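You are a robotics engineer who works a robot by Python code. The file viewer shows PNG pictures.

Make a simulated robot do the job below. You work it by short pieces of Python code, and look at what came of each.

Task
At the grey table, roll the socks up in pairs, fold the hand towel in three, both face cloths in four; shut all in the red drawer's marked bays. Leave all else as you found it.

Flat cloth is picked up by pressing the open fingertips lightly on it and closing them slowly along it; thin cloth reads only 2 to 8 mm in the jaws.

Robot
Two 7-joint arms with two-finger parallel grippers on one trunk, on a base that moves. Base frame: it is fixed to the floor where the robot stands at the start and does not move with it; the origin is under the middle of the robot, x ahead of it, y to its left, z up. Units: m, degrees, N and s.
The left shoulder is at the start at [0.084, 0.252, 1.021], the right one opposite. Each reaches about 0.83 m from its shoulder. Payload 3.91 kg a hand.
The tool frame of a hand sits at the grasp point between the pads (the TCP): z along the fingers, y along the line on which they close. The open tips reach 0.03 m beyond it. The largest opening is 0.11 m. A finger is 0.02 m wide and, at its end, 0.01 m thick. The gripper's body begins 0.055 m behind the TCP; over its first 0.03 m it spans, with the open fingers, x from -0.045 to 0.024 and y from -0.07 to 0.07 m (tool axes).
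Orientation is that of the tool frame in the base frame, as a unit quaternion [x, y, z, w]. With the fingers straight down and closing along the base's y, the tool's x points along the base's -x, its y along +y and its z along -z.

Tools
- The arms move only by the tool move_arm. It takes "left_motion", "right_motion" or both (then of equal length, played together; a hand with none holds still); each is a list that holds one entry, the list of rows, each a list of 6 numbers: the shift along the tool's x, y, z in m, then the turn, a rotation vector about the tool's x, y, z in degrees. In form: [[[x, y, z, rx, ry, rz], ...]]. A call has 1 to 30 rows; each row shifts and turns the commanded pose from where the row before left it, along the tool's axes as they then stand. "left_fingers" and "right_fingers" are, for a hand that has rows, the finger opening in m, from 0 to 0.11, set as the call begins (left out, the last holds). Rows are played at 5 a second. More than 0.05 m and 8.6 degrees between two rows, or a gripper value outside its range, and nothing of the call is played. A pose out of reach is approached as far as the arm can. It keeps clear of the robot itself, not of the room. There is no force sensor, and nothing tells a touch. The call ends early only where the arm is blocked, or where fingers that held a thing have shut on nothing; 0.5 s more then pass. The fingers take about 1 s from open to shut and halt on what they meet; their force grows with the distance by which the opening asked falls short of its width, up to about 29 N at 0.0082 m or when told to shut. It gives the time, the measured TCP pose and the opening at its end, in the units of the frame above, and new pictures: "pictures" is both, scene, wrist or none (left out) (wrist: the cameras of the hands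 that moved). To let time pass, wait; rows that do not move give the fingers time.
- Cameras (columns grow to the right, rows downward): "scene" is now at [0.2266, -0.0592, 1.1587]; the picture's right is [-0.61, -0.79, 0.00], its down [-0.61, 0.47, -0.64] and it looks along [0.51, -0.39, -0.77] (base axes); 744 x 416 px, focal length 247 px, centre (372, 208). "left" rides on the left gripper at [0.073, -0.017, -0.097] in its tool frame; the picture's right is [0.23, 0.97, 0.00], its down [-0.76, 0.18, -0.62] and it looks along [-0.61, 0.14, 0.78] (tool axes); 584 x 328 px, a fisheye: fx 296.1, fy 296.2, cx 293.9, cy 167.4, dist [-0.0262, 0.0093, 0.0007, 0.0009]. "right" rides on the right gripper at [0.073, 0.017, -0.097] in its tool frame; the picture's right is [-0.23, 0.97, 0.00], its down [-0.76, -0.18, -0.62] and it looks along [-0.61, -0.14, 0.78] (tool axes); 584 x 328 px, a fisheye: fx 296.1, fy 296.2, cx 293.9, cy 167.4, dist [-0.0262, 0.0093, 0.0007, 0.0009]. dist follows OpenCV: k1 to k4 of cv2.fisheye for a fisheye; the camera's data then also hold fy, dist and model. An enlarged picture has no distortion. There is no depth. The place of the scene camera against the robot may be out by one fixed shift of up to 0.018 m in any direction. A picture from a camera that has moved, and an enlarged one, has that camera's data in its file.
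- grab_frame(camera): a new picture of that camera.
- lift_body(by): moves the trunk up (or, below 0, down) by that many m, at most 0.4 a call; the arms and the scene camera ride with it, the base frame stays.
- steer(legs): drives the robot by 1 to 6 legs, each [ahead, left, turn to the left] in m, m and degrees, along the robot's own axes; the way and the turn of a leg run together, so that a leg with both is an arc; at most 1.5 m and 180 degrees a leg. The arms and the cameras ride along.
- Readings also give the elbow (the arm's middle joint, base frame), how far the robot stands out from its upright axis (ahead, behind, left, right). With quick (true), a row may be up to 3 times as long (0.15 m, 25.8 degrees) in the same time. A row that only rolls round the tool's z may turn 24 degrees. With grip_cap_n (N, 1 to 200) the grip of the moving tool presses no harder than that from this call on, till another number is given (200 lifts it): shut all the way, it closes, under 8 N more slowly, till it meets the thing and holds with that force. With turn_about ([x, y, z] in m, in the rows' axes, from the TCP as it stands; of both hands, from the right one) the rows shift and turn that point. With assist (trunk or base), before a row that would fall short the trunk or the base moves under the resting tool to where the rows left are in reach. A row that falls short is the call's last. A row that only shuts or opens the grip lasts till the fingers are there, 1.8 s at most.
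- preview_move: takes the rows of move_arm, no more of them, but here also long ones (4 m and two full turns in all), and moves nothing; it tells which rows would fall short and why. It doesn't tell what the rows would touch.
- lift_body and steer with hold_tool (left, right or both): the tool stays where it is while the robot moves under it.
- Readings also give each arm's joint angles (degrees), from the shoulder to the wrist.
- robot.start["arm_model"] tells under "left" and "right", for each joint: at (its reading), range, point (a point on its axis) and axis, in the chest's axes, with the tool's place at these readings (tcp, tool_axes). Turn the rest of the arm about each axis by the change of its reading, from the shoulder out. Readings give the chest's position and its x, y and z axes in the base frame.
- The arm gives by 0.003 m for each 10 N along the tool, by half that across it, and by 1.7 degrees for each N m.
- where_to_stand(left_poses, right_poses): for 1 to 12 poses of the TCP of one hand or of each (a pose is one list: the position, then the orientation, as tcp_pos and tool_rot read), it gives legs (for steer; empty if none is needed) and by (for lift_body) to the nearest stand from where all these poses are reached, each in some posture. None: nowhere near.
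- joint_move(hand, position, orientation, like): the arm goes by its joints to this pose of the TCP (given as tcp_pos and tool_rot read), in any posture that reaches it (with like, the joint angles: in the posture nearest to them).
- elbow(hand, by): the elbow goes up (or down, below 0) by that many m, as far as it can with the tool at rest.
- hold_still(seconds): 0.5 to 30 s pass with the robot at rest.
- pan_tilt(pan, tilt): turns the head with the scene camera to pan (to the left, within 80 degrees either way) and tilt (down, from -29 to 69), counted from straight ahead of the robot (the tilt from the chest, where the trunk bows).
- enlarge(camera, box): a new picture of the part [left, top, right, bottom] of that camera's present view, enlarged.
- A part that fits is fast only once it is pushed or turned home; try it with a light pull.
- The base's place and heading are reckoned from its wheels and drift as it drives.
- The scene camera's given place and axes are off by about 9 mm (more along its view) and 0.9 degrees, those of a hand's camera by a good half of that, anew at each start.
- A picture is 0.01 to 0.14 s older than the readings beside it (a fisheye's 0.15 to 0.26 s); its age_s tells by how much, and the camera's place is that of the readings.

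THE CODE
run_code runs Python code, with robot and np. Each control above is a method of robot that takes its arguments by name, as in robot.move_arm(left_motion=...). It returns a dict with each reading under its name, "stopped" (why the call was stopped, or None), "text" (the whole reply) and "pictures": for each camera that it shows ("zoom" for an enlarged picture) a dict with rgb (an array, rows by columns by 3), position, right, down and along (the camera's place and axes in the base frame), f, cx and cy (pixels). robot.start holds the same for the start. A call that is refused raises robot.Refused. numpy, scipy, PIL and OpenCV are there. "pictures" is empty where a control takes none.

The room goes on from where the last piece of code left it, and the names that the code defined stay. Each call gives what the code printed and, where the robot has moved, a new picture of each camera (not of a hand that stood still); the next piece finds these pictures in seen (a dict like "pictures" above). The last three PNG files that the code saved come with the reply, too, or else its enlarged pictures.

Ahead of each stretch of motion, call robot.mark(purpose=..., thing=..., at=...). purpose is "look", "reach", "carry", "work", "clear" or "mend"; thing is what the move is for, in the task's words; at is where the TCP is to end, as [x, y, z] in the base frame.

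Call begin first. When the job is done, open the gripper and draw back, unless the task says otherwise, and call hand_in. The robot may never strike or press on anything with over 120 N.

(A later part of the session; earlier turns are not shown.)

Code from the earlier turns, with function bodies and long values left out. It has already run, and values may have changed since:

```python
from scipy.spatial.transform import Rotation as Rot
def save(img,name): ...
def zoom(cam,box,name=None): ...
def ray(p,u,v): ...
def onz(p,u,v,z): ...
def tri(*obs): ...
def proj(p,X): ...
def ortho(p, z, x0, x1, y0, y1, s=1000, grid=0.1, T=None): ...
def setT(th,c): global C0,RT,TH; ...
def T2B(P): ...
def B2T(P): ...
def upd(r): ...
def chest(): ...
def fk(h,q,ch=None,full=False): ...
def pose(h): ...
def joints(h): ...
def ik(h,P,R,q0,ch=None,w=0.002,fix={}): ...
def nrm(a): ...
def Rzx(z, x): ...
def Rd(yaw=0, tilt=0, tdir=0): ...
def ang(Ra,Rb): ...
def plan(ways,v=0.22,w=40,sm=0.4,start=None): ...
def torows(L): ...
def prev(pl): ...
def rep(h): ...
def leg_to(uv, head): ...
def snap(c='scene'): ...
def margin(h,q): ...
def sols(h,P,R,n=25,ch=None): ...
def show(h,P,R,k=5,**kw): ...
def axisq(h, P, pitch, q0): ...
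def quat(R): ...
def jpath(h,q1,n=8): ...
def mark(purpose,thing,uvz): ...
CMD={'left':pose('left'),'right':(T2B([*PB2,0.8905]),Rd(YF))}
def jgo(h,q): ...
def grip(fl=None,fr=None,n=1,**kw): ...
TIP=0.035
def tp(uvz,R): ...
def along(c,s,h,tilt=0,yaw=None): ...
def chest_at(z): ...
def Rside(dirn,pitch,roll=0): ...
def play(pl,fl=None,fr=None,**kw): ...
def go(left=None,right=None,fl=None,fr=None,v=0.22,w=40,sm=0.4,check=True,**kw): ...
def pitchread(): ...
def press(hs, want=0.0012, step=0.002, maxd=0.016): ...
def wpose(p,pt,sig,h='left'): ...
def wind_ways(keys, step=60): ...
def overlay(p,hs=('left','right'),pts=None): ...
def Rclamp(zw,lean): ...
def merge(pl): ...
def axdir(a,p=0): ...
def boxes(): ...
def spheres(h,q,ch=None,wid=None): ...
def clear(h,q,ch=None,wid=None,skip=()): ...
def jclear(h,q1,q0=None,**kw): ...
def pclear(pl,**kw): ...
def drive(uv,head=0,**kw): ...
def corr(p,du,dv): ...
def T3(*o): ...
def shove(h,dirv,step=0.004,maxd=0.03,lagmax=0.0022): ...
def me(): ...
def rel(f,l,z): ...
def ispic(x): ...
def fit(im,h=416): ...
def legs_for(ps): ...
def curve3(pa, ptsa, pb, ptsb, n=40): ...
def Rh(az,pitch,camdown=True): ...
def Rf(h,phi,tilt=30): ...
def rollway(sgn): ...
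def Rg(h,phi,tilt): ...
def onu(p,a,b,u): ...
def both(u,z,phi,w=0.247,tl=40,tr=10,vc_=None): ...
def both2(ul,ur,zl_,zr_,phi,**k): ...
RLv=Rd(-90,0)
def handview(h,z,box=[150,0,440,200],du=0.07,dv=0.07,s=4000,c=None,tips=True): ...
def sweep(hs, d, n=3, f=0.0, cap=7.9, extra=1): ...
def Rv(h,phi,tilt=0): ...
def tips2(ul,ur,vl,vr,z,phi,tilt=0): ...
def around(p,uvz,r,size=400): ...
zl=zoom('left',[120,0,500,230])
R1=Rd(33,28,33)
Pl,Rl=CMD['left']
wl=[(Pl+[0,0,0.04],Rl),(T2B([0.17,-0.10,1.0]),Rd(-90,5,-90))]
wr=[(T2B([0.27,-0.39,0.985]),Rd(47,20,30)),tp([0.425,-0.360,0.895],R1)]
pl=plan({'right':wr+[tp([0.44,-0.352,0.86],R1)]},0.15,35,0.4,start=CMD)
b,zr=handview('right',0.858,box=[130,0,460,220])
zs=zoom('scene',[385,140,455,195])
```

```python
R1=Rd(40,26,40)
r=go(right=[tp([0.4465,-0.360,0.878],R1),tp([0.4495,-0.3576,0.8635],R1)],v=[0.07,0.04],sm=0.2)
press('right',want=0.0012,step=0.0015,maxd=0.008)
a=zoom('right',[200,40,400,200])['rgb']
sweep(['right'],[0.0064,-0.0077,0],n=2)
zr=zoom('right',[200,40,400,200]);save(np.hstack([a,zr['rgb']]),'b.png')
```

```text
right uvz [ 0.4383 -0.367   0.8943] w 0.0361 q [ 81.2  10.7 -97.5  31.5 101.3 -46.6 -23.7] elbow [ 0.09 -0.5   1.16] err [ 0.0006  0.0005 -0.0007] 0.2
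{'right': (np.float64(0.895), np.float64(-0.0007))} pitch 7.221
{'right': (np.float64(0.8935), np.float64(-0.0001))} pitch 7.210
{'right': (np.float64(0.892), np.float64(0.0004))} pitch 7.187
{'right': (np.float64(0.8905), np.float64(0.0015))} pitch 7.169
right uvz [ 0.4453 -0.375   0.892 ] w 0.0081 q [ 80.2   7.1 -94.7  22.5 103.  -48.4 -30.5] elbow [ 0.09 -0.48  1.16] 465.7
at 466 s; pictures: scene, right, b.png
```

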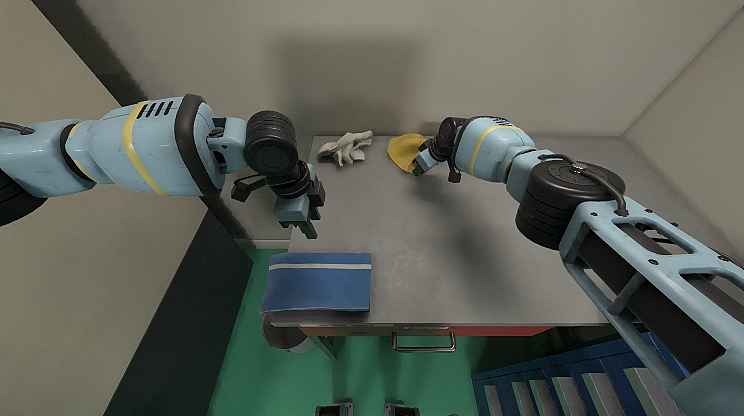

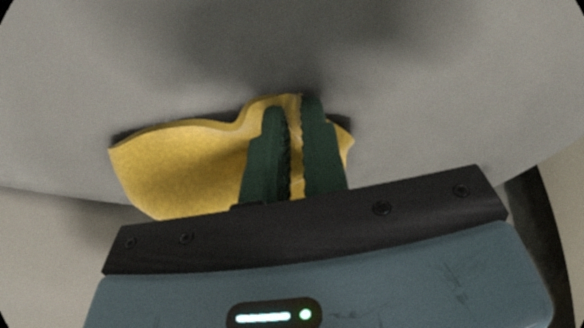

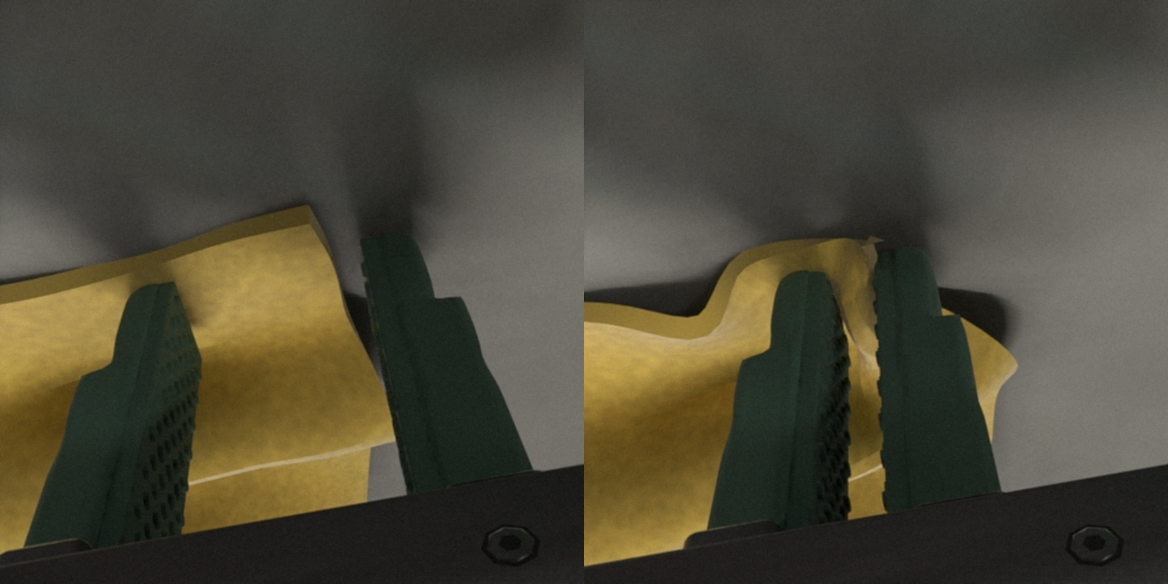

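```python
grip(fr=0,grip_cap_n=200)
mark('carry','yellow face cloth',[0.17,-0.47,0.91])
r=go(right=[tp([0.44,-0.372,0.885],R1),tp([0.31,-0.40,0.89],Rd(48,26,48)),tp([0.19,-0.47,0.885],Rd(60,26,60))],v=[0.08,0.14,0.14],sm=0.4)
zs=zoom('scene',[350,150,490,290]);save(np.hstack([fit(zs['rgb'],700)[:,200:1050],ortho(zs,0.862,0.1,0.5,-0.6,-0.2,s=1750,grid=0.05,T=T2B)]),'a.png')
```

```text
right uvz [ 0.4454 -0.375   0.892 ] w 0.0081 q [ 80.2   7.2 -94.7  22.5 103.  -48.5 -30.5] elbow [ 0.09 -0.48  1.16] t 465.9
right uvz [ 0.1841 -0.4837  0.9165] w 0.0041 q [  91.7   62.4 -114.3  110.3   82.5  -38.3  -12.1] elbow [-0.05 -0.75  1.23] err [ 0.0017 -0.0004  0.    ] 0.3
at 469 s; pictures: scene, right, a.png
```

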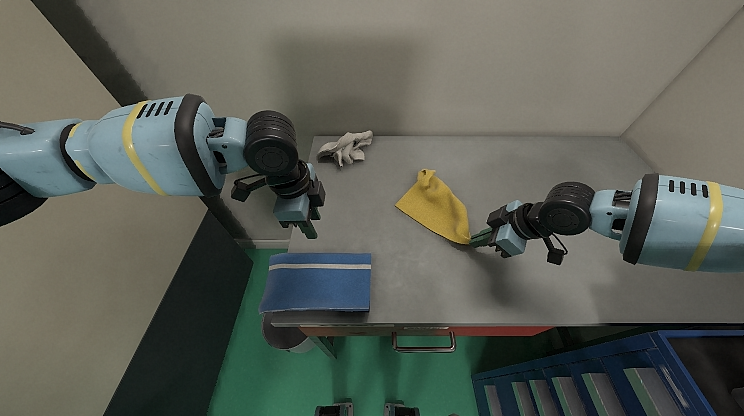

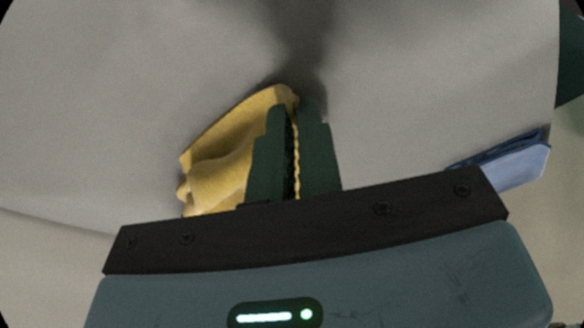

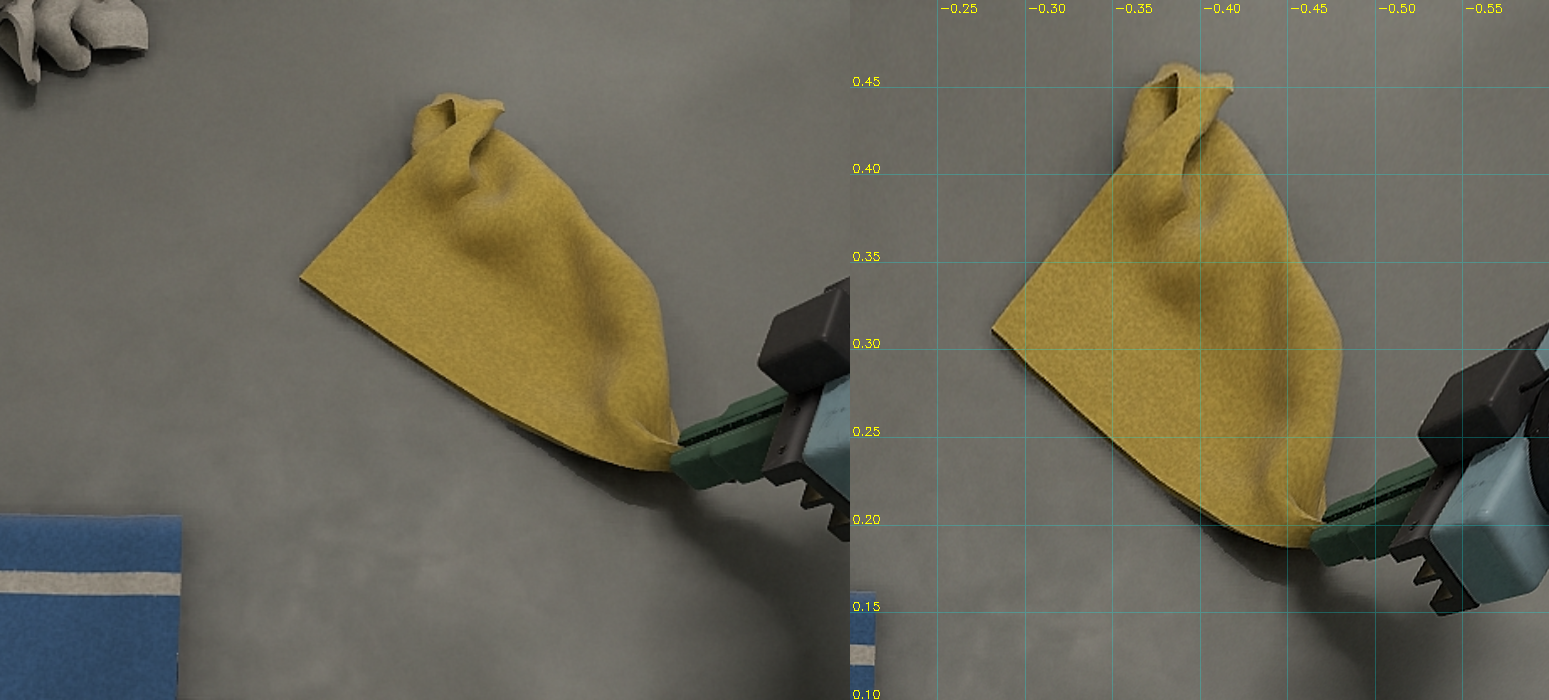

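```python
mark('reach','yellow face cloth',[0.315,-0.305,0.89])
drive((-0.231,-0.31),0,hold_tool='right')
def Rpin(h,edge_az,phi,tilt=0):
    # edge_az: direction along the held edge toward the other hand; phi>0: fingers lean into the cloth when it lies to the left of... (see Rv)
    base=-90 if h=='left' else 90
    return RT@Rot.from_euler('z',edge_az-base,degrees=True).as_matrix()@RT.T@Rv(h,phi,tilt)
R2p=Rpin('left',-130,7)
c=np.array([0.318,-0.291]);e=np.array([np.cos(np.radians(-130)),np.sin(np.radians(-130))]);n=np.array([np.cos(np.radians(-40)),np.sin(np.radians(-40))])
g=c+0.013*e+0.013*n
wl=[tp([*g,0.888],R2p)]
pl=plan({'left':wl+[tp([*g,0.853],R2p)]},0.15,35,0.4,start=CMD);print(prev(pl)['text'][:400])
r=go(left=wl,v=0.15,w=35)
a,zl=handview('left',0.857);save(np.hstack([a,fit(zl['rgb'],560)]),'a.png')
```

```text
steer None [-0.233  -0.3099] 0.4
left uvz [ 0.1701 -0.1911  0.9998] w 0.0360 q [ 92.9  35.3 -96.6 109.4  84.7 -77.6 -15.5] elbow [0.06 0.11 1.23]
right uvz [ 0.1841 -0.4828  0.916 ] w 0.0041 q [  90.2   50.3 -112.5  112.6   69.3  -40.5    9.4] elbow [ 0.01 -0.8   1.22]
every row is in reach
left uvz [ 0.3159 -0.3075  0.9227] w 0.0360 q [ 85.    3.3 -96.7  56.1  82.  -70.2 -75.5] elbow [ 0.1  -0.07  1.18] err [-0.0004 -0.0009 -0.    ] 0.2
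at 474 s; pictures: scene, left, a.png
```

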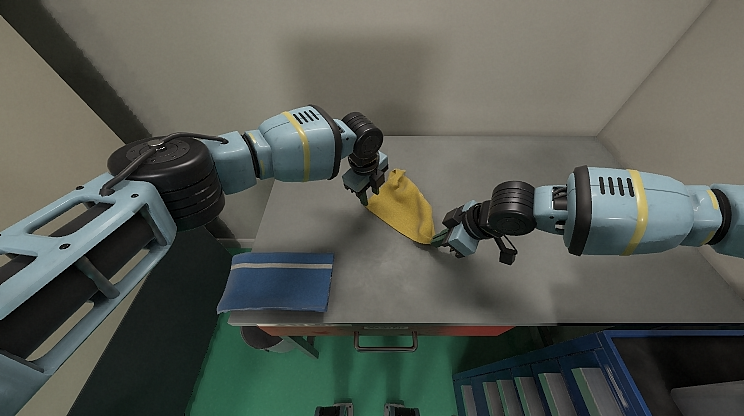

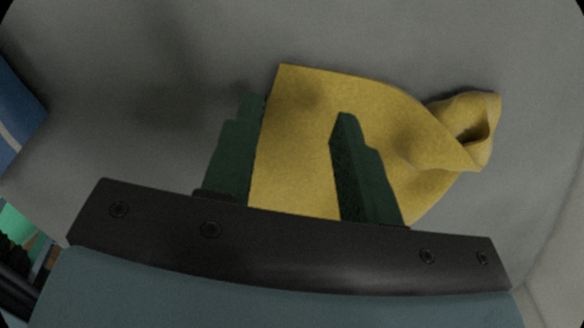

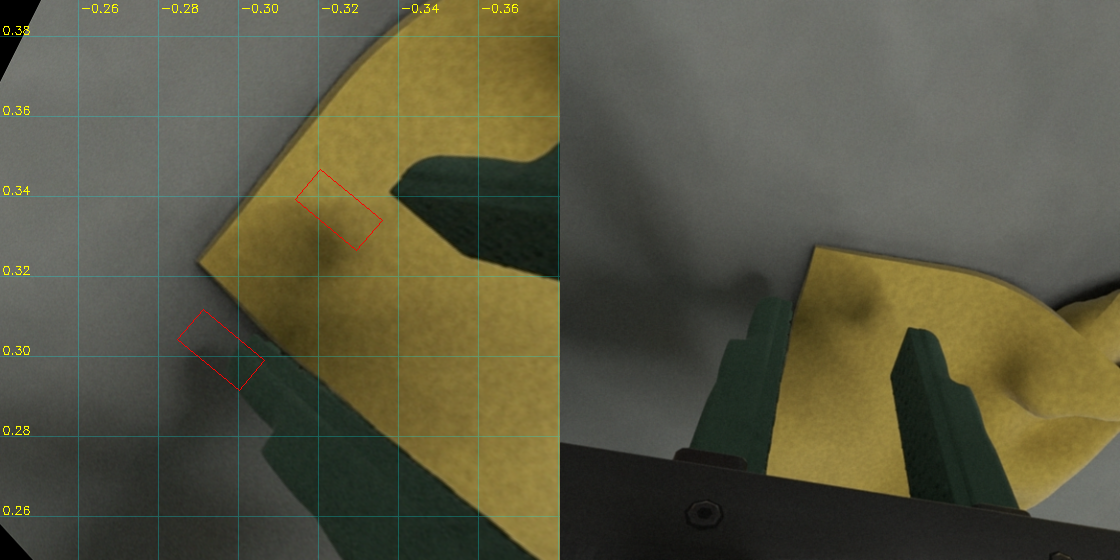

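```python
g=np.array([0.324,-0.290])+0.0135*e+0.0125*n
r=go(left=[tp([*g,0.868],R2p),tp([*g,0.8565],R2p)],v=[0.07,0.04],sm=0.2)
press('left',want=0.0009,step=0.0015,maxd=0.006)
a=zoom('left',[200,40,400,200])['rgb']
sweep(['left'],[*(0.008*n),0],n=2)
zl=zoom('left',[200,40,400,200]);save(np.hstack([a,zl['rgb']]),'b.png')
```

```text
left uvz [ 0.3219 -0.3066  0.8922] w 0.0360 q [ 82.6   0.7 -98.6  49.6  82.7 -66.8 -78.8] elbow [ 0.09 -0.08  1.17] err [ 0.0003 -0.0009  0.001 ] 0.2
{'left': (np.float64(0.8912), np.float64(0.001))} pitch 7.418
left uvz [ 0.3281 -0.311   0.8918] w 0.0210 q [ 82.3  -1.5 -98.   45.1  83.3 -67.1 -81.2] elbow [ 0.09 -0.1   1.17] 475.9
at 476 s; pictures: scene, left, b.png
```

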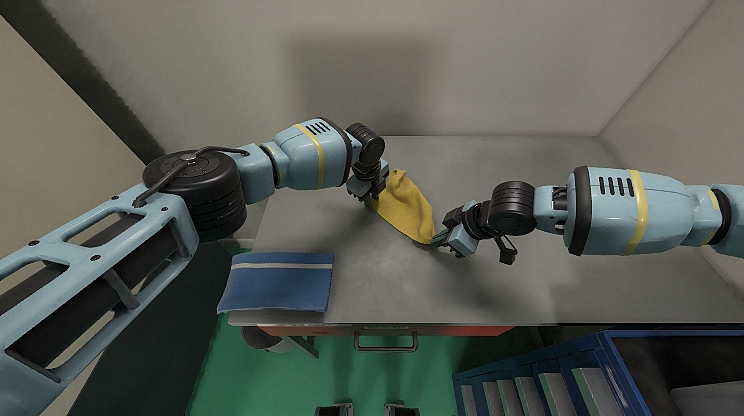

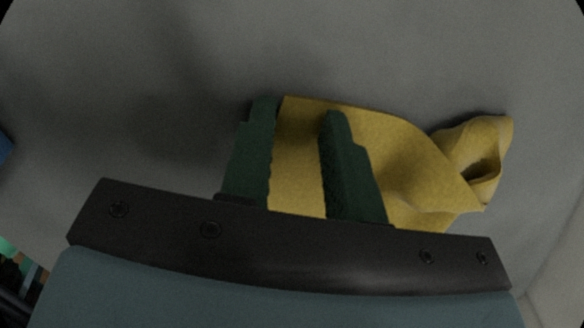

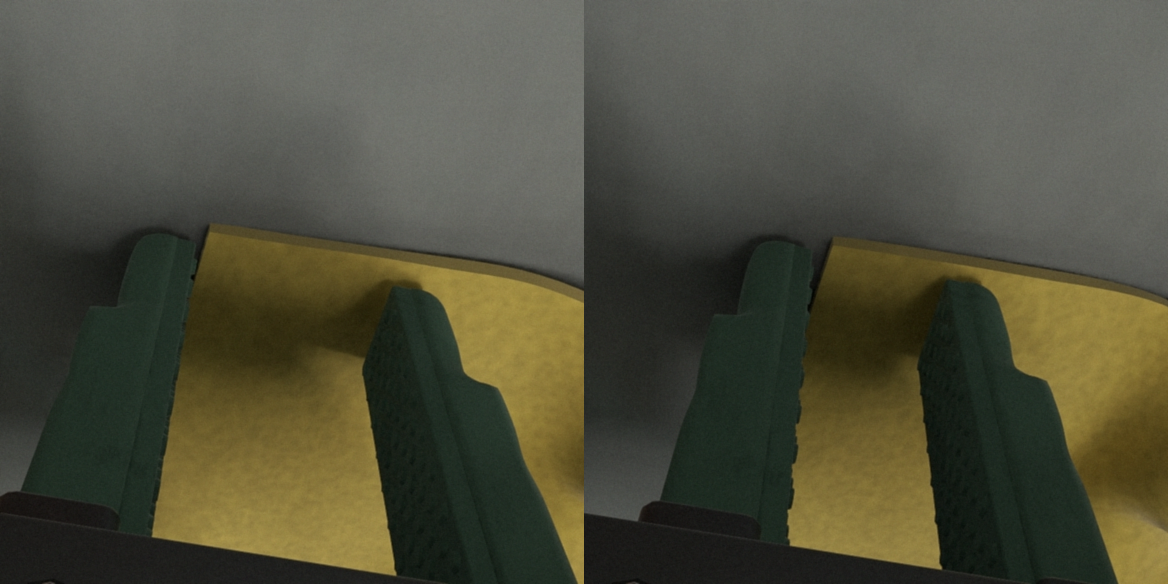

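```python
r=upd(robot.grab_frame(camera='left'));print(r.get('left_width'),r['text'][:600])
zl=zoom('left',[200,40,400,200]);save(zl['rgb'],'b.png')
```

```text
None taken
at 476 s; pictures: b.png
```

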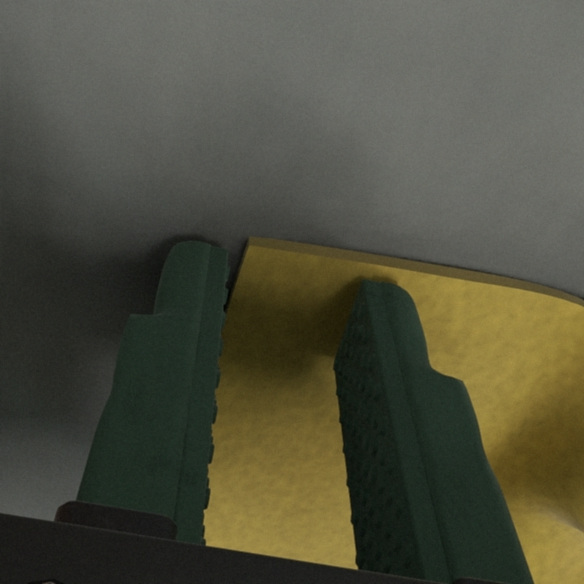

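```python
mark('mend','yellow face cloth',[*g,0.89])
R2p=Rpin('left',-130,1)
r=go(left=[tp([*(g+0.003*n),0.862],Rpin('left',-130,4)),tp([*(g+0.001*n),0.8565],R2p)],fl=0.036,v=0.02,sm=0.2,grip_cap_n=200)
press('left',want=0.0011,step=0.0015,maxd=0.006)
a=zoom('left',[200,40,400,200])['rgb']
sweep(['left'],[*(0.006*n),0],n=2,cap=7.9)
zl=zoom('left',[200,40,400,200]);save(np.hstack([a,zl['rgb']]),'b.png')
```

```text
left uvz [ 0.3244 -0.3097  0.8921] w 0.0360 q [ 82.   -6.6 -97.6  35.6  85.5 -73.1 -86.2] elbow [ 0.09 -0.12  1.17] err [-0.0008 -0.0011  0.0006] 0.1
{'left': (np.float64(0.8915), np.float64(0.0006))} pitch 7.429
{'left': (np.float64(0.8909), np.float64(0.0003))} pitch 7.429
{'left': (np.float64(0.8894), np.float64(0.0008))} pitch 7.418
{'left': (np.float64(0.8888), np.float64(0.0014))} pitch 7.418
left uvz [ 0.3299 -0.3135  0.8902] w 0.0190 q [ 81.4  -9.5 -97.1  29.8  85.6 -72.9 -89.1] elbow [ 0.08 -0.14  1.17] 480.3
at 480 s; pictures: scene, left, b.png
```

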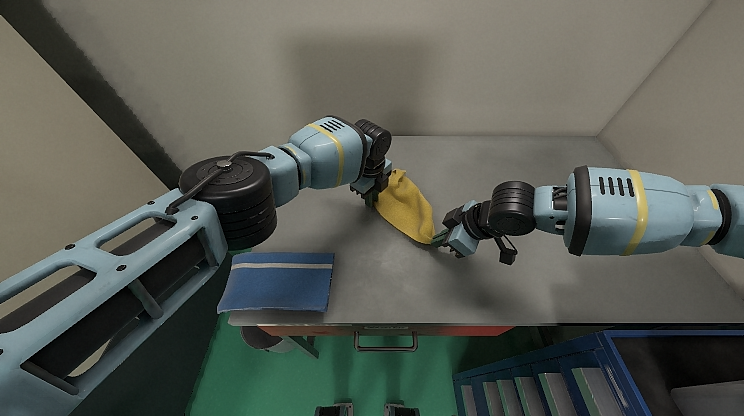

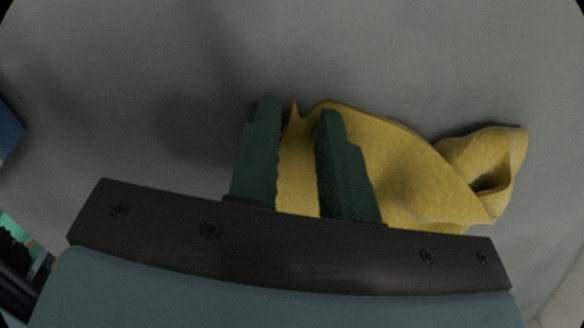

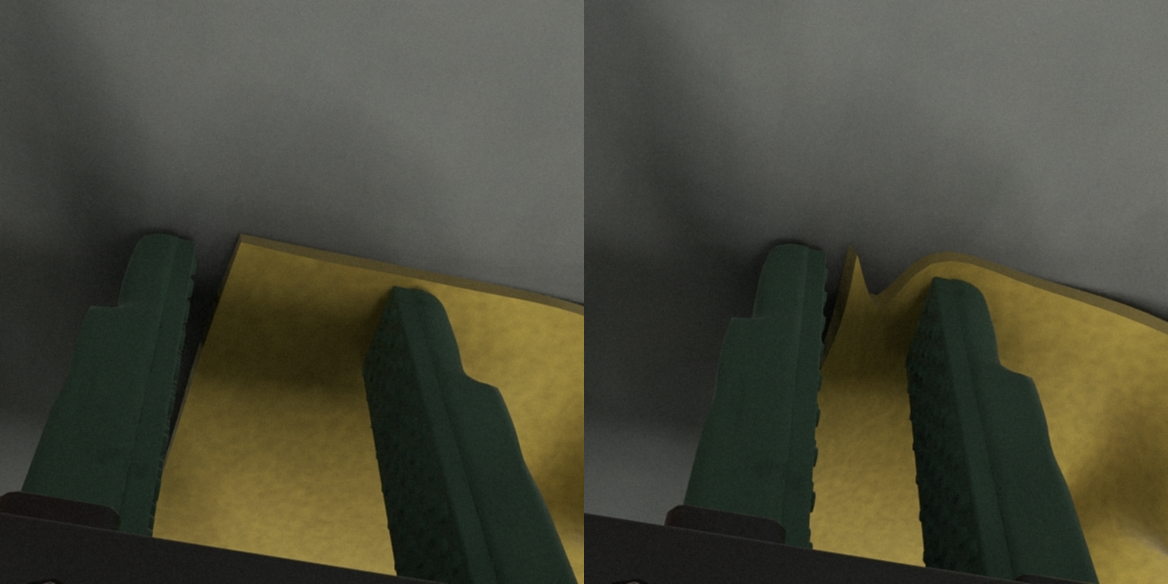

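```python
grip(fl=0,grip_cap_n=200)
mark('work','yellow face cloth',[0.29,-0.375,1.16])
Pl,Rl=CMD['left'];Pr,Rr=CMD['right']
r=go(left=[(Pl+RT@[-0.01,0,0.045],Rl)],right=[(Pr+[0,0,0.02],Rr)],v=0.08,sm=0.3)
zl=zoom('left',[200,40,400,200]);zs=zoom('scene',[330,150,490,270]);save(np.hstack([zl['rgb'],fit(zs['rgb'],584)]),'b.png')
```

```text
left uvz [ 0.33   -0.3134  0.8904] w 0.0046 q [ 81.4  -9.3 -97.   30.1  85.5 -72.8 -89. ] elbow [ 0.08 -0.14  1.17] t 480.9
left uvz [ 0.3198 -0.3129  0.9339] w 0.0026 q [ 85.8  -2.7 -95.6  45.6  84.8 -77.  -80.6] elbow [ 0.1  -0.1   1.19] err [-0.     -0.0004  0.0001] 0.4
right uvz [ 0.1845 -0.4828  0.9361] w 0.0041 q [  92.2   51.2 -111.4  114.4   71.4  -42.6    8.9] elbow [ 0.   -0.8   1.23] err [ 0.0004 -0.0001  0.0001] 0.1
at 482 s; pictures: scene, right, left, b.png
```

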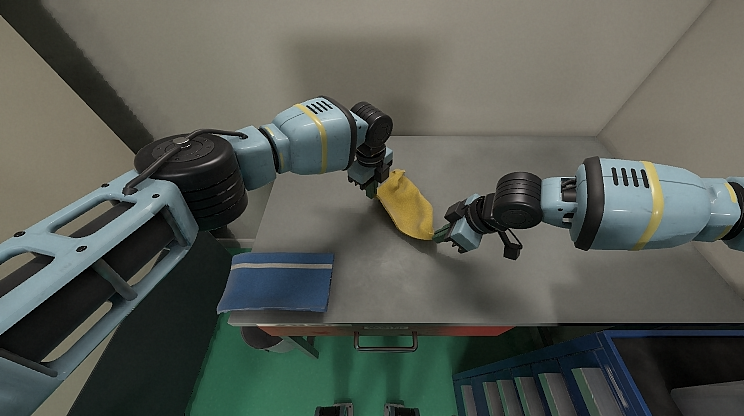

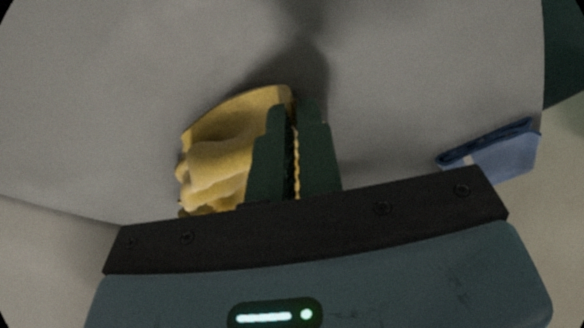

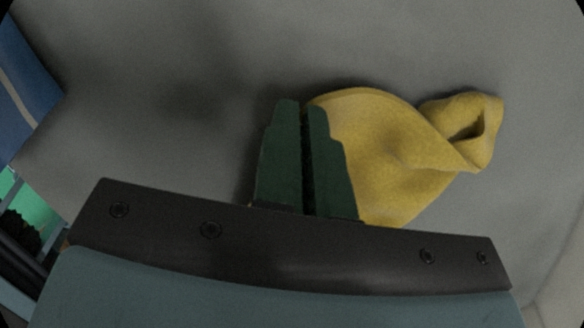

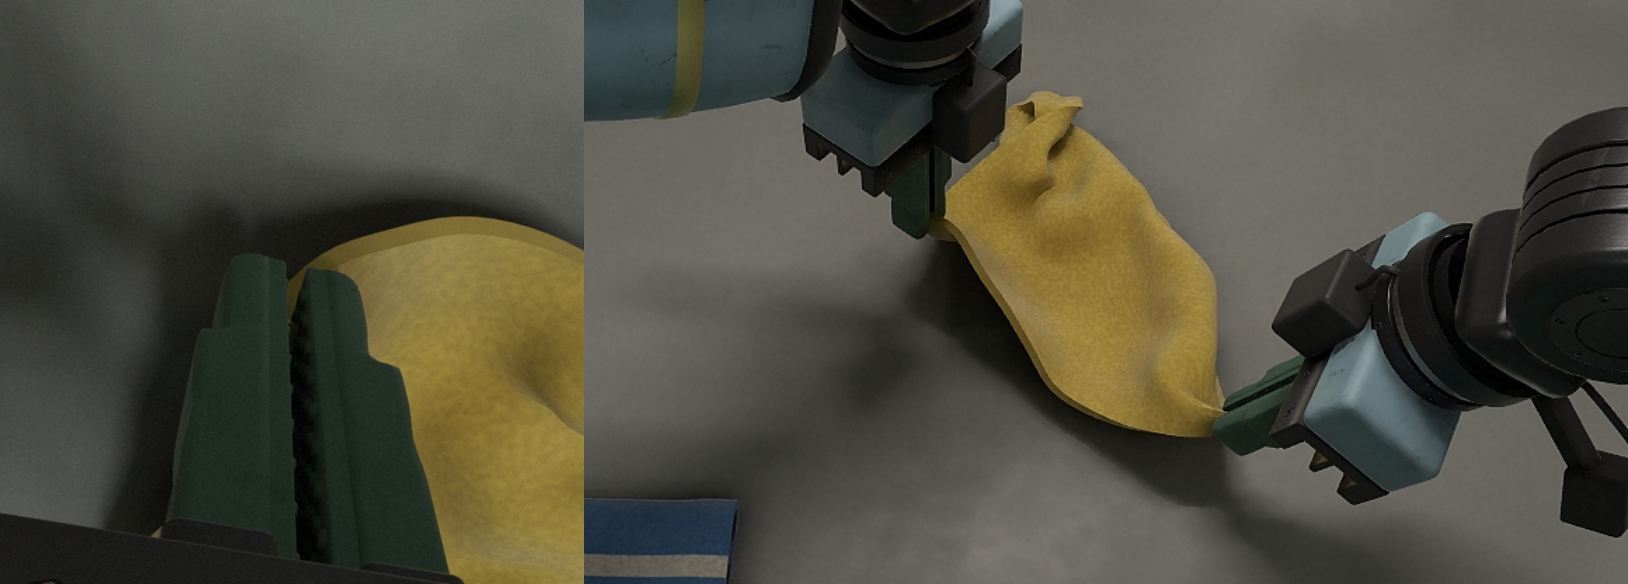

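```python
vc=-0.375
def pair(u,z,phi,w,tl=8,tr=20,vc_=None,du=0,dz=0):
    c=vc if vc_ is None else vc_
    return tp([u+du,c+w/2,z+dz],Rv('left',phi,tl)),tp([u-du,c-w/2,z-dz],Rv('right',phi,tr))
wl=[tp([0.305,-0.29,1.0],Rpin('left',-110,6,4)),pair(0.29,1.135,15,0.21)[0]];wr=[tp([0.24,-0.48,1.0],Rd(75,24,65)),pair(0.29,1.135,15,0.21)[1]]
pl=plan({'left':wl,'right':wr},0.12,30,0.6,start=CMD);print(prev(pl)['text'][:300],pclear(pl,skip=('tip',)))
print([round(np.linalg.norm(a[0]+TIP*a[1][:,2]-b[0]-TIP*b[1][:,2]),3) for a,b in zip(pl['left'],pl['right'])])
r=go(left=wl,right=wr,v=0.12,w=30,sm=0.6)
zs=zoom('scene',[320,70,500,230]);save(fit(zs['rgb'],700),'a.png')
```

```text
every row is in reach {'left': ((0.135, 'rail', 'top'), array([105.,  21., -85.,  88.,  86., -85., -23.])), 'right': ((0.113, 'cam', 'top'), array([113.,  46., -98.,  98., 103., -67., -41.]))}
[np.float64(0.203), np.float64(0.202), np.float64(0.201), np.float64(0.199), np.float64(0.198), np.float64(0.199), np.float64(0.199), np.float64(0.2), np.float64(0.201), np.float64(0.202), np.float64(0.203), np.float64(0.206), np.float64(0.208), np.float64(0.209), np.float64(0.21)]
left uvz [ 0.2808 -0.2654  1.1685] w 0.0024 q [106.6  20.8 -87.2  88.4  87.6 -83.  -22.8] elbow [0.09 0.03 1.31] err [-0.0003 -0.0003  0.    ] 0.1
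right uvz [ 0.2814 -0.4928  1.1667] w 0.0041 q [113.5  45.7 -98.6  97.5 103.  -66.8 -41.7] elbow [ 0.02 -0.78  1.32] err [-0.0001 -0.0008 -0.0001] 0.2
at 486 s; pictures: scene, right, left, a.png
```

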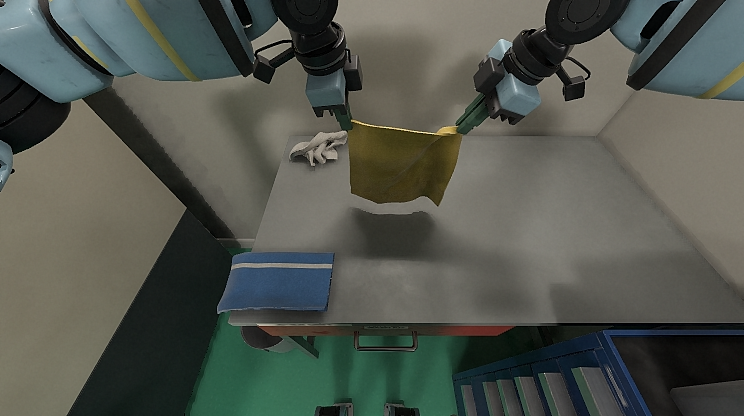

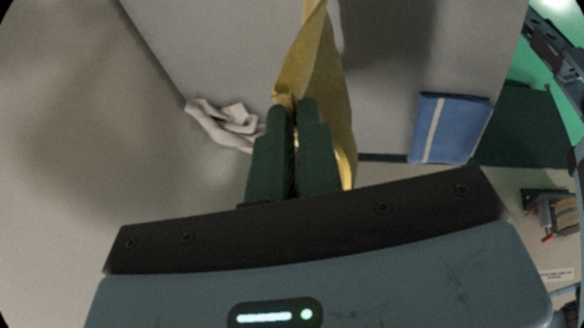

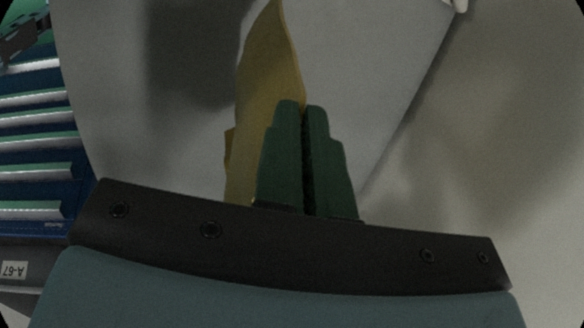

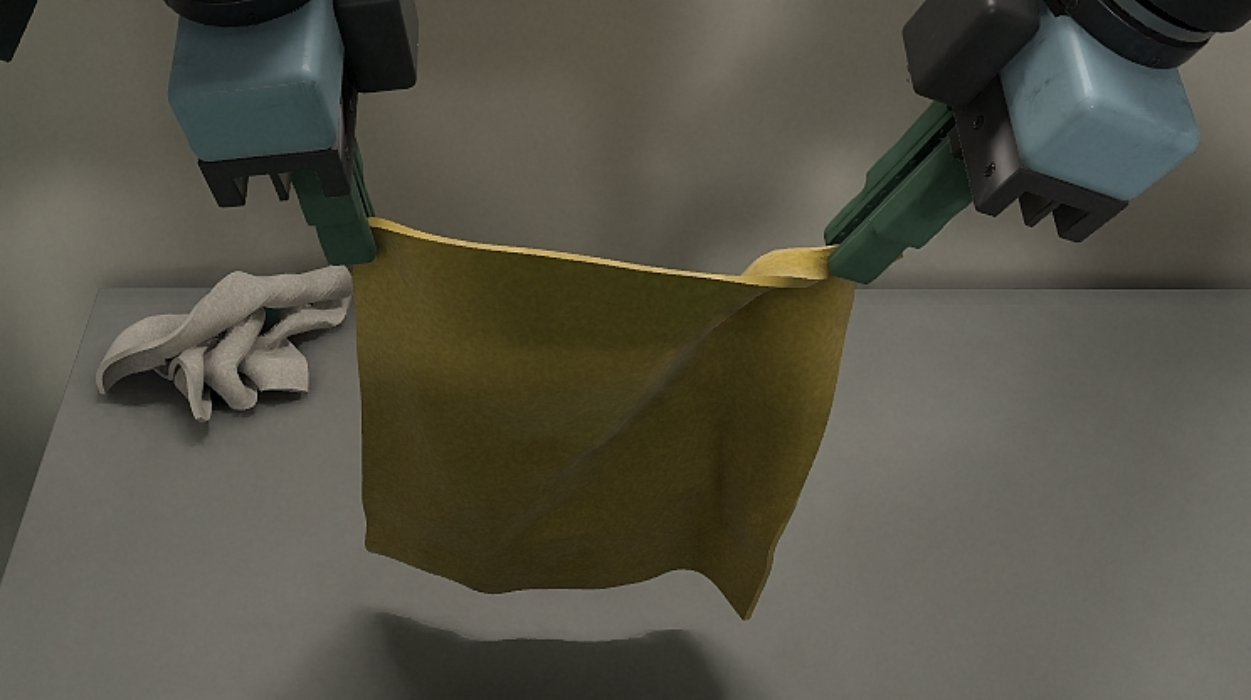

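```python
S=[pair(0.275,1.09,15,0.214,dz=-0.004),pair(0.16,0.975,15,0.214,dz=-0.004),pair(0.025,0.905,12,0.214,dz=-0.004)]
wl=[s[0] for s in S];wr=[s[1] for s in S]
pl=plan({'left':wl,'right':wr},0.12,30,0.5,start=CMD);print(prev(pl)['text'][:300],pclear(pl,skip=('tip',)))
mark('work','yellow face cloth',[0.025,vc,0.94])
r=go(left=wl,right=wr,v=0.13,w=30,sm=0.5)
zs=zoom('scene',[310,200,490,340]);zl=zoom('left',[150,0,560,230]);zr=zoom('right',[30,0,440,230])
save(np.hstack([ortho(z,0.858,-0.02,0.3,-0.55,-0.2,s=1600,grid=0.05,T=T2B) for z in(zs,zl,zr)]),'a.png');save(fit(zs['rgb'],600),'b.png')
```

```text
right hand would fall short: row 17 (row 17: joint 4 at its end (1 is at the shoulder); short by 0.006 m and 0.0 degrees; the last pose is in reach with the trunk moved by -0.4 m; with assist the robot looks for a place from which the rows are in reach) {'left': ((0.13, 'rail', 'top'), array([  82.,   24., -107.,  134.,   49.,  -81.,   24.])), 'right': ((0.046, 'cam', 'cab'), array([  87.,   63., -116.,  143.,   46.,  -53.,   -1.]))}
Traceback (most recent call last):
  File "code187", line 6, in <module>
    r=go(left=wl,right=wr,v=0.13,w=30,sm=0.5)
  File "code42", line 22, in go
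    if not t.startswith('every'): raise RuntimeError(t)
                                  ^^^^^^^^^^^^^^^^^^^^^
RuntimeError: right hand would fall short: row 16 (row 16: joint 4 at its end (1 is at the shoulder); short by 0.005 m and 0.0 degrees; the last pose is in reach with the trunk moved by -0.4 m; with assist the robot looks for a place from which the rows are in reach)
at 488 s; pictures: scene
```

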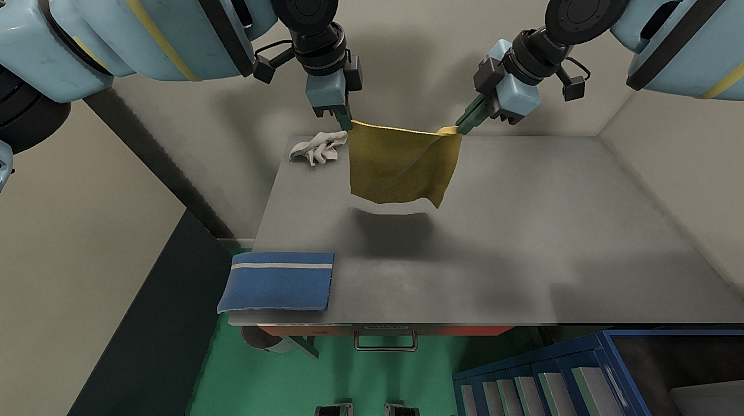

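```python
S=[pair(0.275,1.09,15,0.214,dz=-0.004),pair(0.165,0.975,14,0.214,dz=-0.004),pair(0.04,0.90,9,0.214,dz=-0.004)]
wl=[s[0] for s in S];wr=[s[1] for s in S]
r=go(left=wl,right=wr,v=0.13,w=30,sm=0.5)
zs=zoom('scene',[310,200,490,340]);zl=zoom('left',[150,0,560,230]);zr=zoom('right',[30,0,440,230])
save(np.hstack([ortho(z,0.858,-0.02,0.3,-0.55,-0.2,s=1600,grid=0.05,T=T2B) for z in(zs,zl,zr)]),'a.png');save(fit(zs['rgb'],600),'b.png')
```

```text
left uvz [ 0.0351 -0.2638  0.9299] w 0.0023 q [  83.3   25.2 -106.7  130.    54.   -76.8   19.9] elbow [0.07 0.06 1.17] err [ 0.0005 -0.0006 -0.0003] 0.1
right uvz [ 0.0351 -0.4947  0.9365] w 0.0041 q [  89.9   62.2 -117.4  140.5   52.1  -51.3   -3.6] elbow [-0.05 -0.84  1.22] err [ 0.0002 -0.0007  0.    ] 0.4
at 492 s; pictures: scene, right, left, a.png, b.png
```

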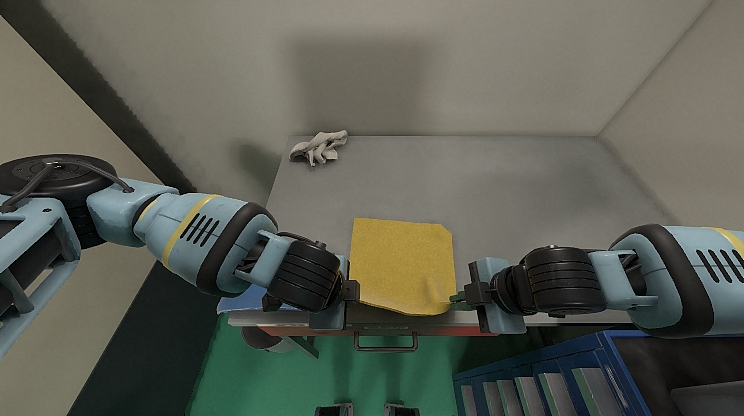

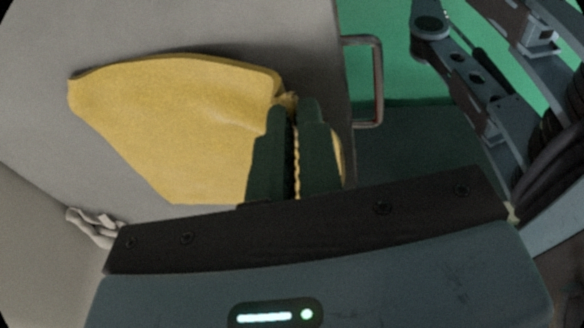

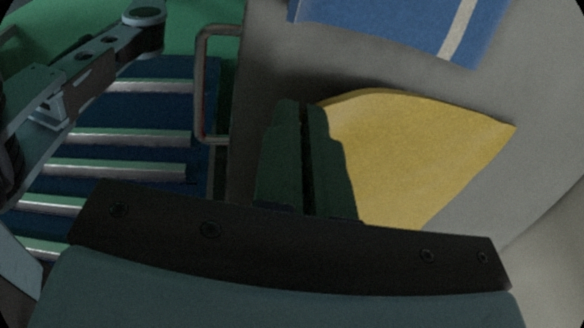

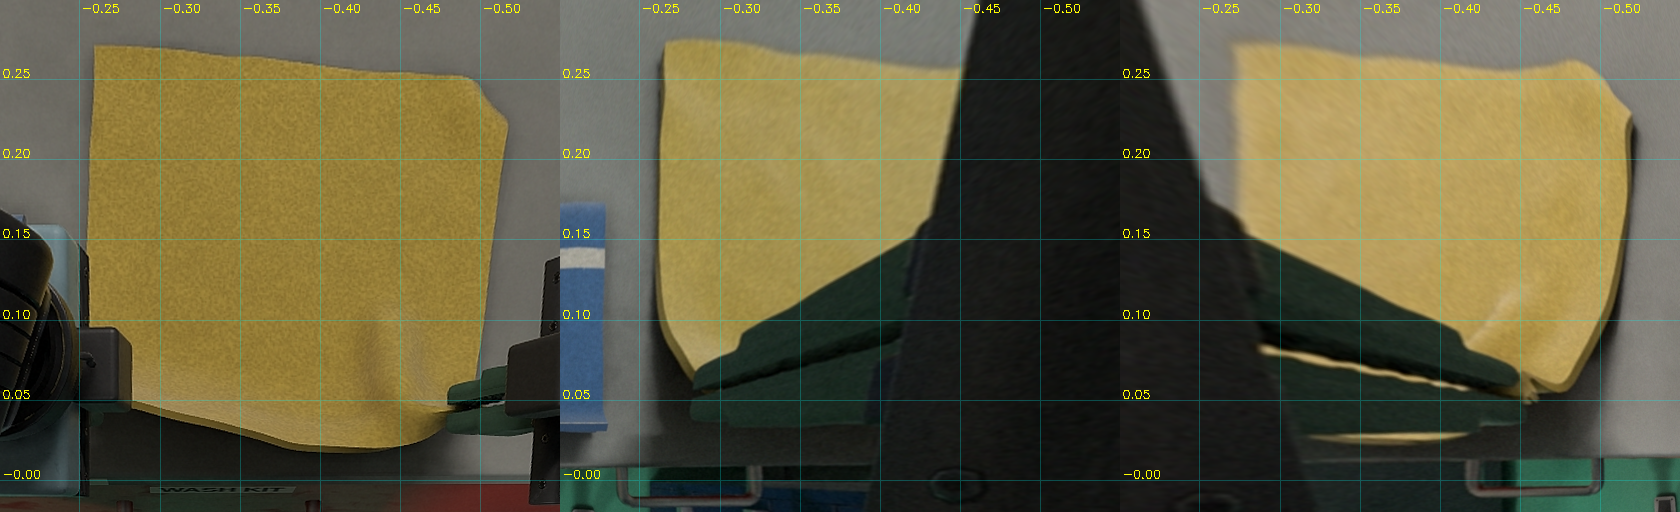

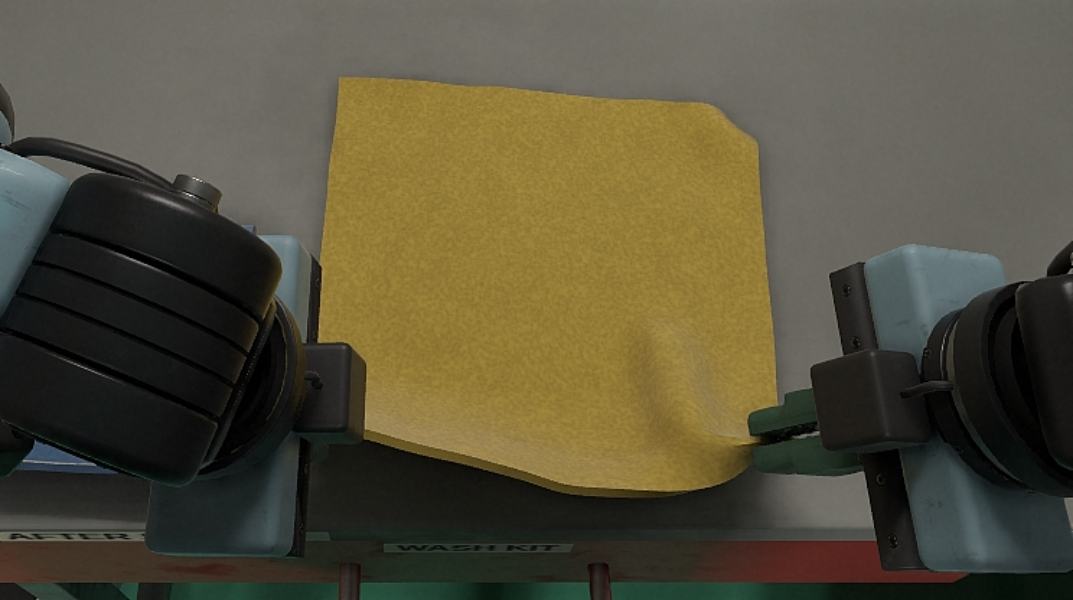

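```python
def pair2(l,r_,phi,tl,tr): return tp(l,Rv('left',phi,tl)),tp(r_,Rv('right',phi,tr))
S=[pair2([0.075,-0.266,0.937],[0.068,-0.487,0.935],5,10,20),pair2([0.14,-0.266,0.958],[0.125,-0.493,0.952],-5,14,20),pair2([0.205,-0.267,0.928],[0.185,-0.497,0.924],-16,20,18),pair2([0.232,-0.268,0.898],[0.208,-0.499,0.898],-21,22,16)]
E=pair2([0.250,-0.268,0.872],[0.226,-0.500,0.876],-23,22,16)
wl=[s[0] for s in S];wr=[s[1] for s in S]
pl=plan({'left':wl+[E[0]],'right':wr+[E[1]]},0.1,30,0.4,start=CMD);print(prev(pl)['text'][:300],pclear(pl,skip=('tip',)))
mark('work','yellow face cloth',[0.25,vc,0.90])
r=go(left=wl,right=wr,v=0.1,w=30,sm=0.4)
zs=zoom('scene',[310,180,490,320]);zl=zoom('left',[100,0,500,230]);zr=zoom('right',[80,0,480,230])
save(np.hstack([ortho(z,0.858,0.06,0.32,-0.55,-0.2,s=1600,grid=0.05,T=T2B) for z in(zs,zl,zr)]),'a.png');save(fit(zs['rgb'],600),'b.png')
```

```text
every row is in reach {'left': ((0.071, 'rail', 'top'), array([ 77.,  12., -88.,  51., 108., -80., -52.])), 'right': ((0.053, 'cam', 'cab'), array([  87.,   31., -107.,   67.,  118.,  -76.,  -58.]))}
left uvz [ 0.2435 -0.2567  0.929 ] w 0.0023 q [ 79.5  18.1 -88.5  64.9 107.  -77.3 -44.8] elbow [0.08 0.02 1.16] err [-0.0001 -0.0018  0.0007] 0.3
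right uvz [ 0.2202 -0.5074  0.9305] w 0.0039 q [  91.8   36.2 -109.    78.6  117.4  -72.4  -53.3] elbow [ 0.06 -0.74  1.22] err [0.0001 0.0012 0.0011] 0.8
at 495 s; pictures: scene, right, left, a.png, b.png
```

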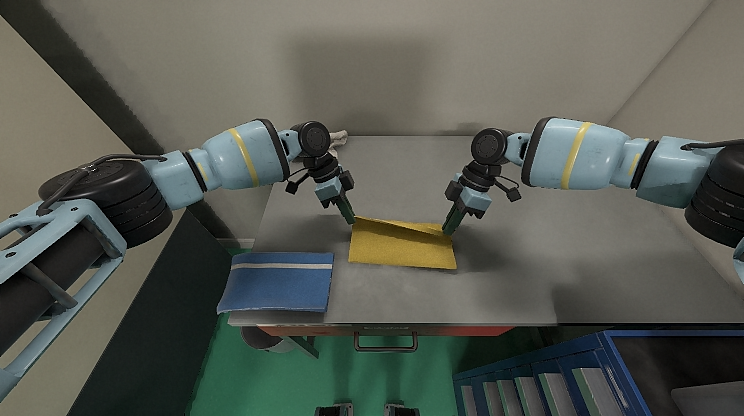

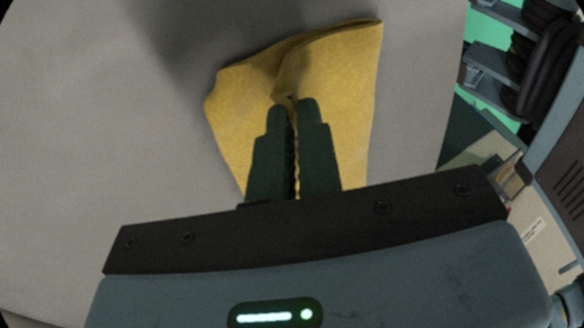

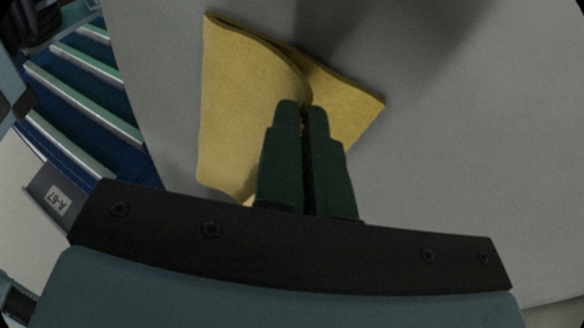

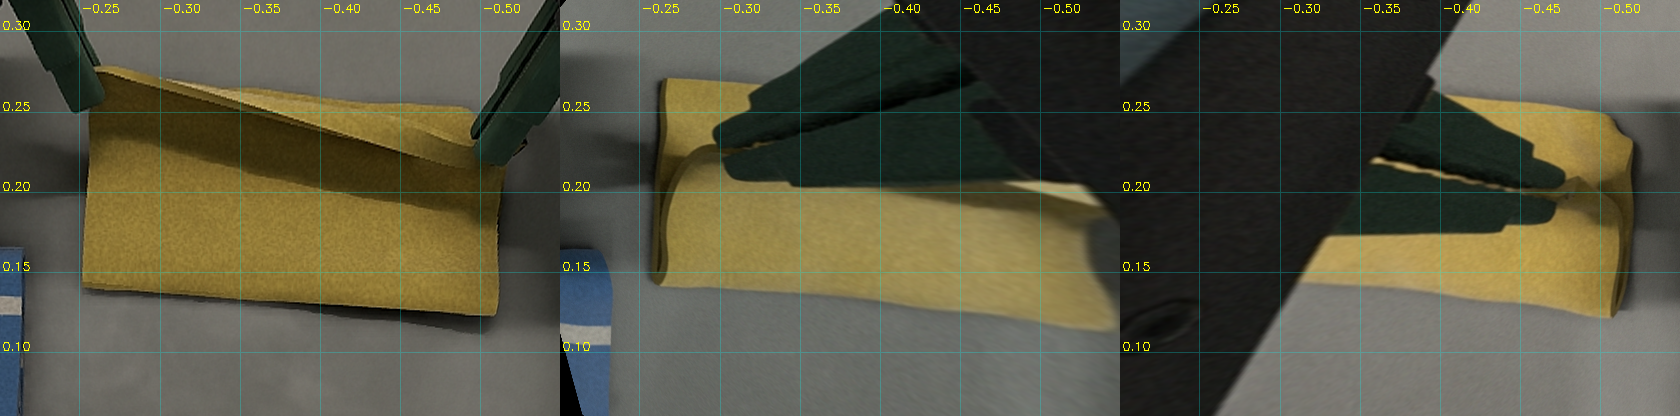

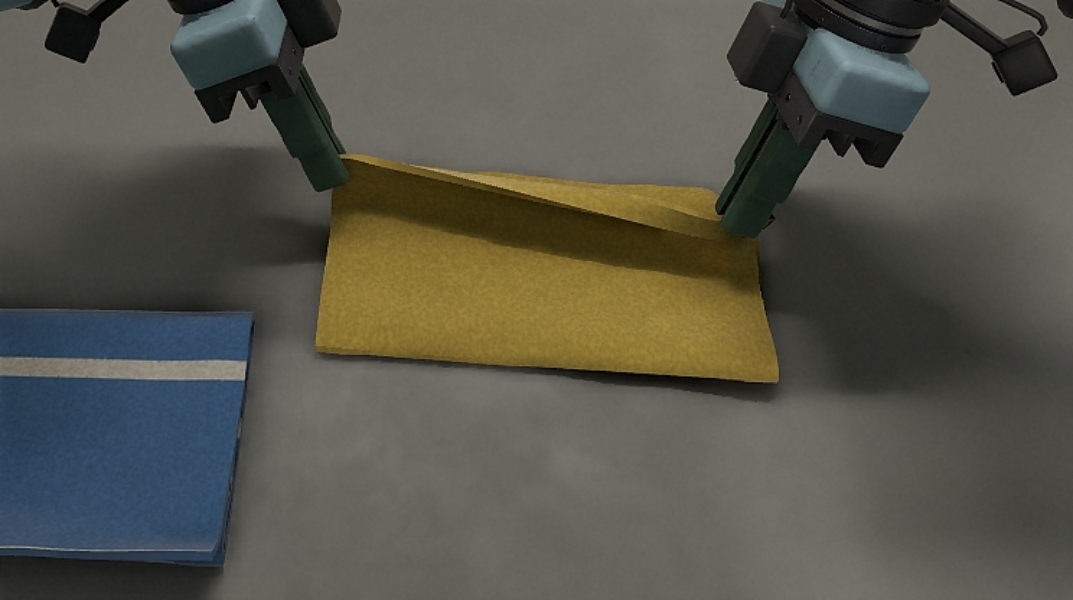

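```python
E=pair2([0.250,-0.265,0.871],[0.226,-0.503,0.876],-24,22,16)
r=go(left=[E[0]],right=[E[1]],v=0.06,w=30,sm=0.3)
mark('clear','yellow face cloth',[0.27,vc,0.95])
grip(fl=0.02,fr=0.02)
S=[pair2([0.264,-0.247,0.874],[0.245,-0.520,0.879],-20,22,16),pair2([0.27,-0.215,0.92],[0.245,-0.555,0.925],-10,18,12)]
r=go(left=[s[0] for s in S],right=[s[1] for s in S],v=0.08,w=30,sm=0.3)
zs=zoom('scene',[320,190,480,300]);zl=zoom('left',[160,40,440,220]);zr=zoom('right',[140,40,420,220])
save(np.hstack([fit(zs['rgb'],500),ortho(zs,0.862,0.06,0.32,-0.55,-0.2,s=1925,grid=0.05,T=T2B)[:500]]),'a.png');save(np.hstack([zl['rgb'],zr['rgb']]),'b.png')
```

```text
left uvz [ 0.2629 -0.2554  0.9011] w 0.0023 q [ 77.3  11.5 -87.7  49.2 108.3 -81.  -53.5] elbow [ 0.09 -0.02  1.14] err [-0.0003 -0.0035  0.0005] 0.5
right uvz [ 0.2394 -0.5098  0.9079] w 0.0039 q [  88.    31.  -107.8   66.6  119.6  -76.4  -59. ] elbow [ 0.07 -0.71  1.2 ] err [-0.0003  0.0029  0.0012] 0.8
left uvz [ 0.2633 -0.252   0.9014] w 0.0204 q [ 77.4  11.8 -87.8  49.4 108.1 -81.3 -53.3] elbow [ 0.09 -0.02  1.14] t 497.5
right uvz [ 0.2397 -0.5136  0.9069] w 0.0199 q [  87.9   31.  -107.9   66.1  119.4  -77.   -59.2] elbow [ 0.07 -0.71  1.2 ] t 497.5
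left uvz [ 0.2756 -0.2041  0.9531] w 0.0204 q [ 84.3  25.  -90.4  71.5 100.5 -74.4 -45.6] elbow [0.08 0.06 1.19] err [-0.0002  0.0001  0.0003] 0.2
right uvz [ 0.2505 -0.5629  0.9586] w 0.0199 q [  97.1   42.3 -110.    82.1  109.4  -70.3  -55.2] elbow [ 0.04 -0.76  1.25] err [-0.0004 -0.0007 -0.0001] 0.3
at 499 s; pictures: scene, right, left, a.png, b.png
```

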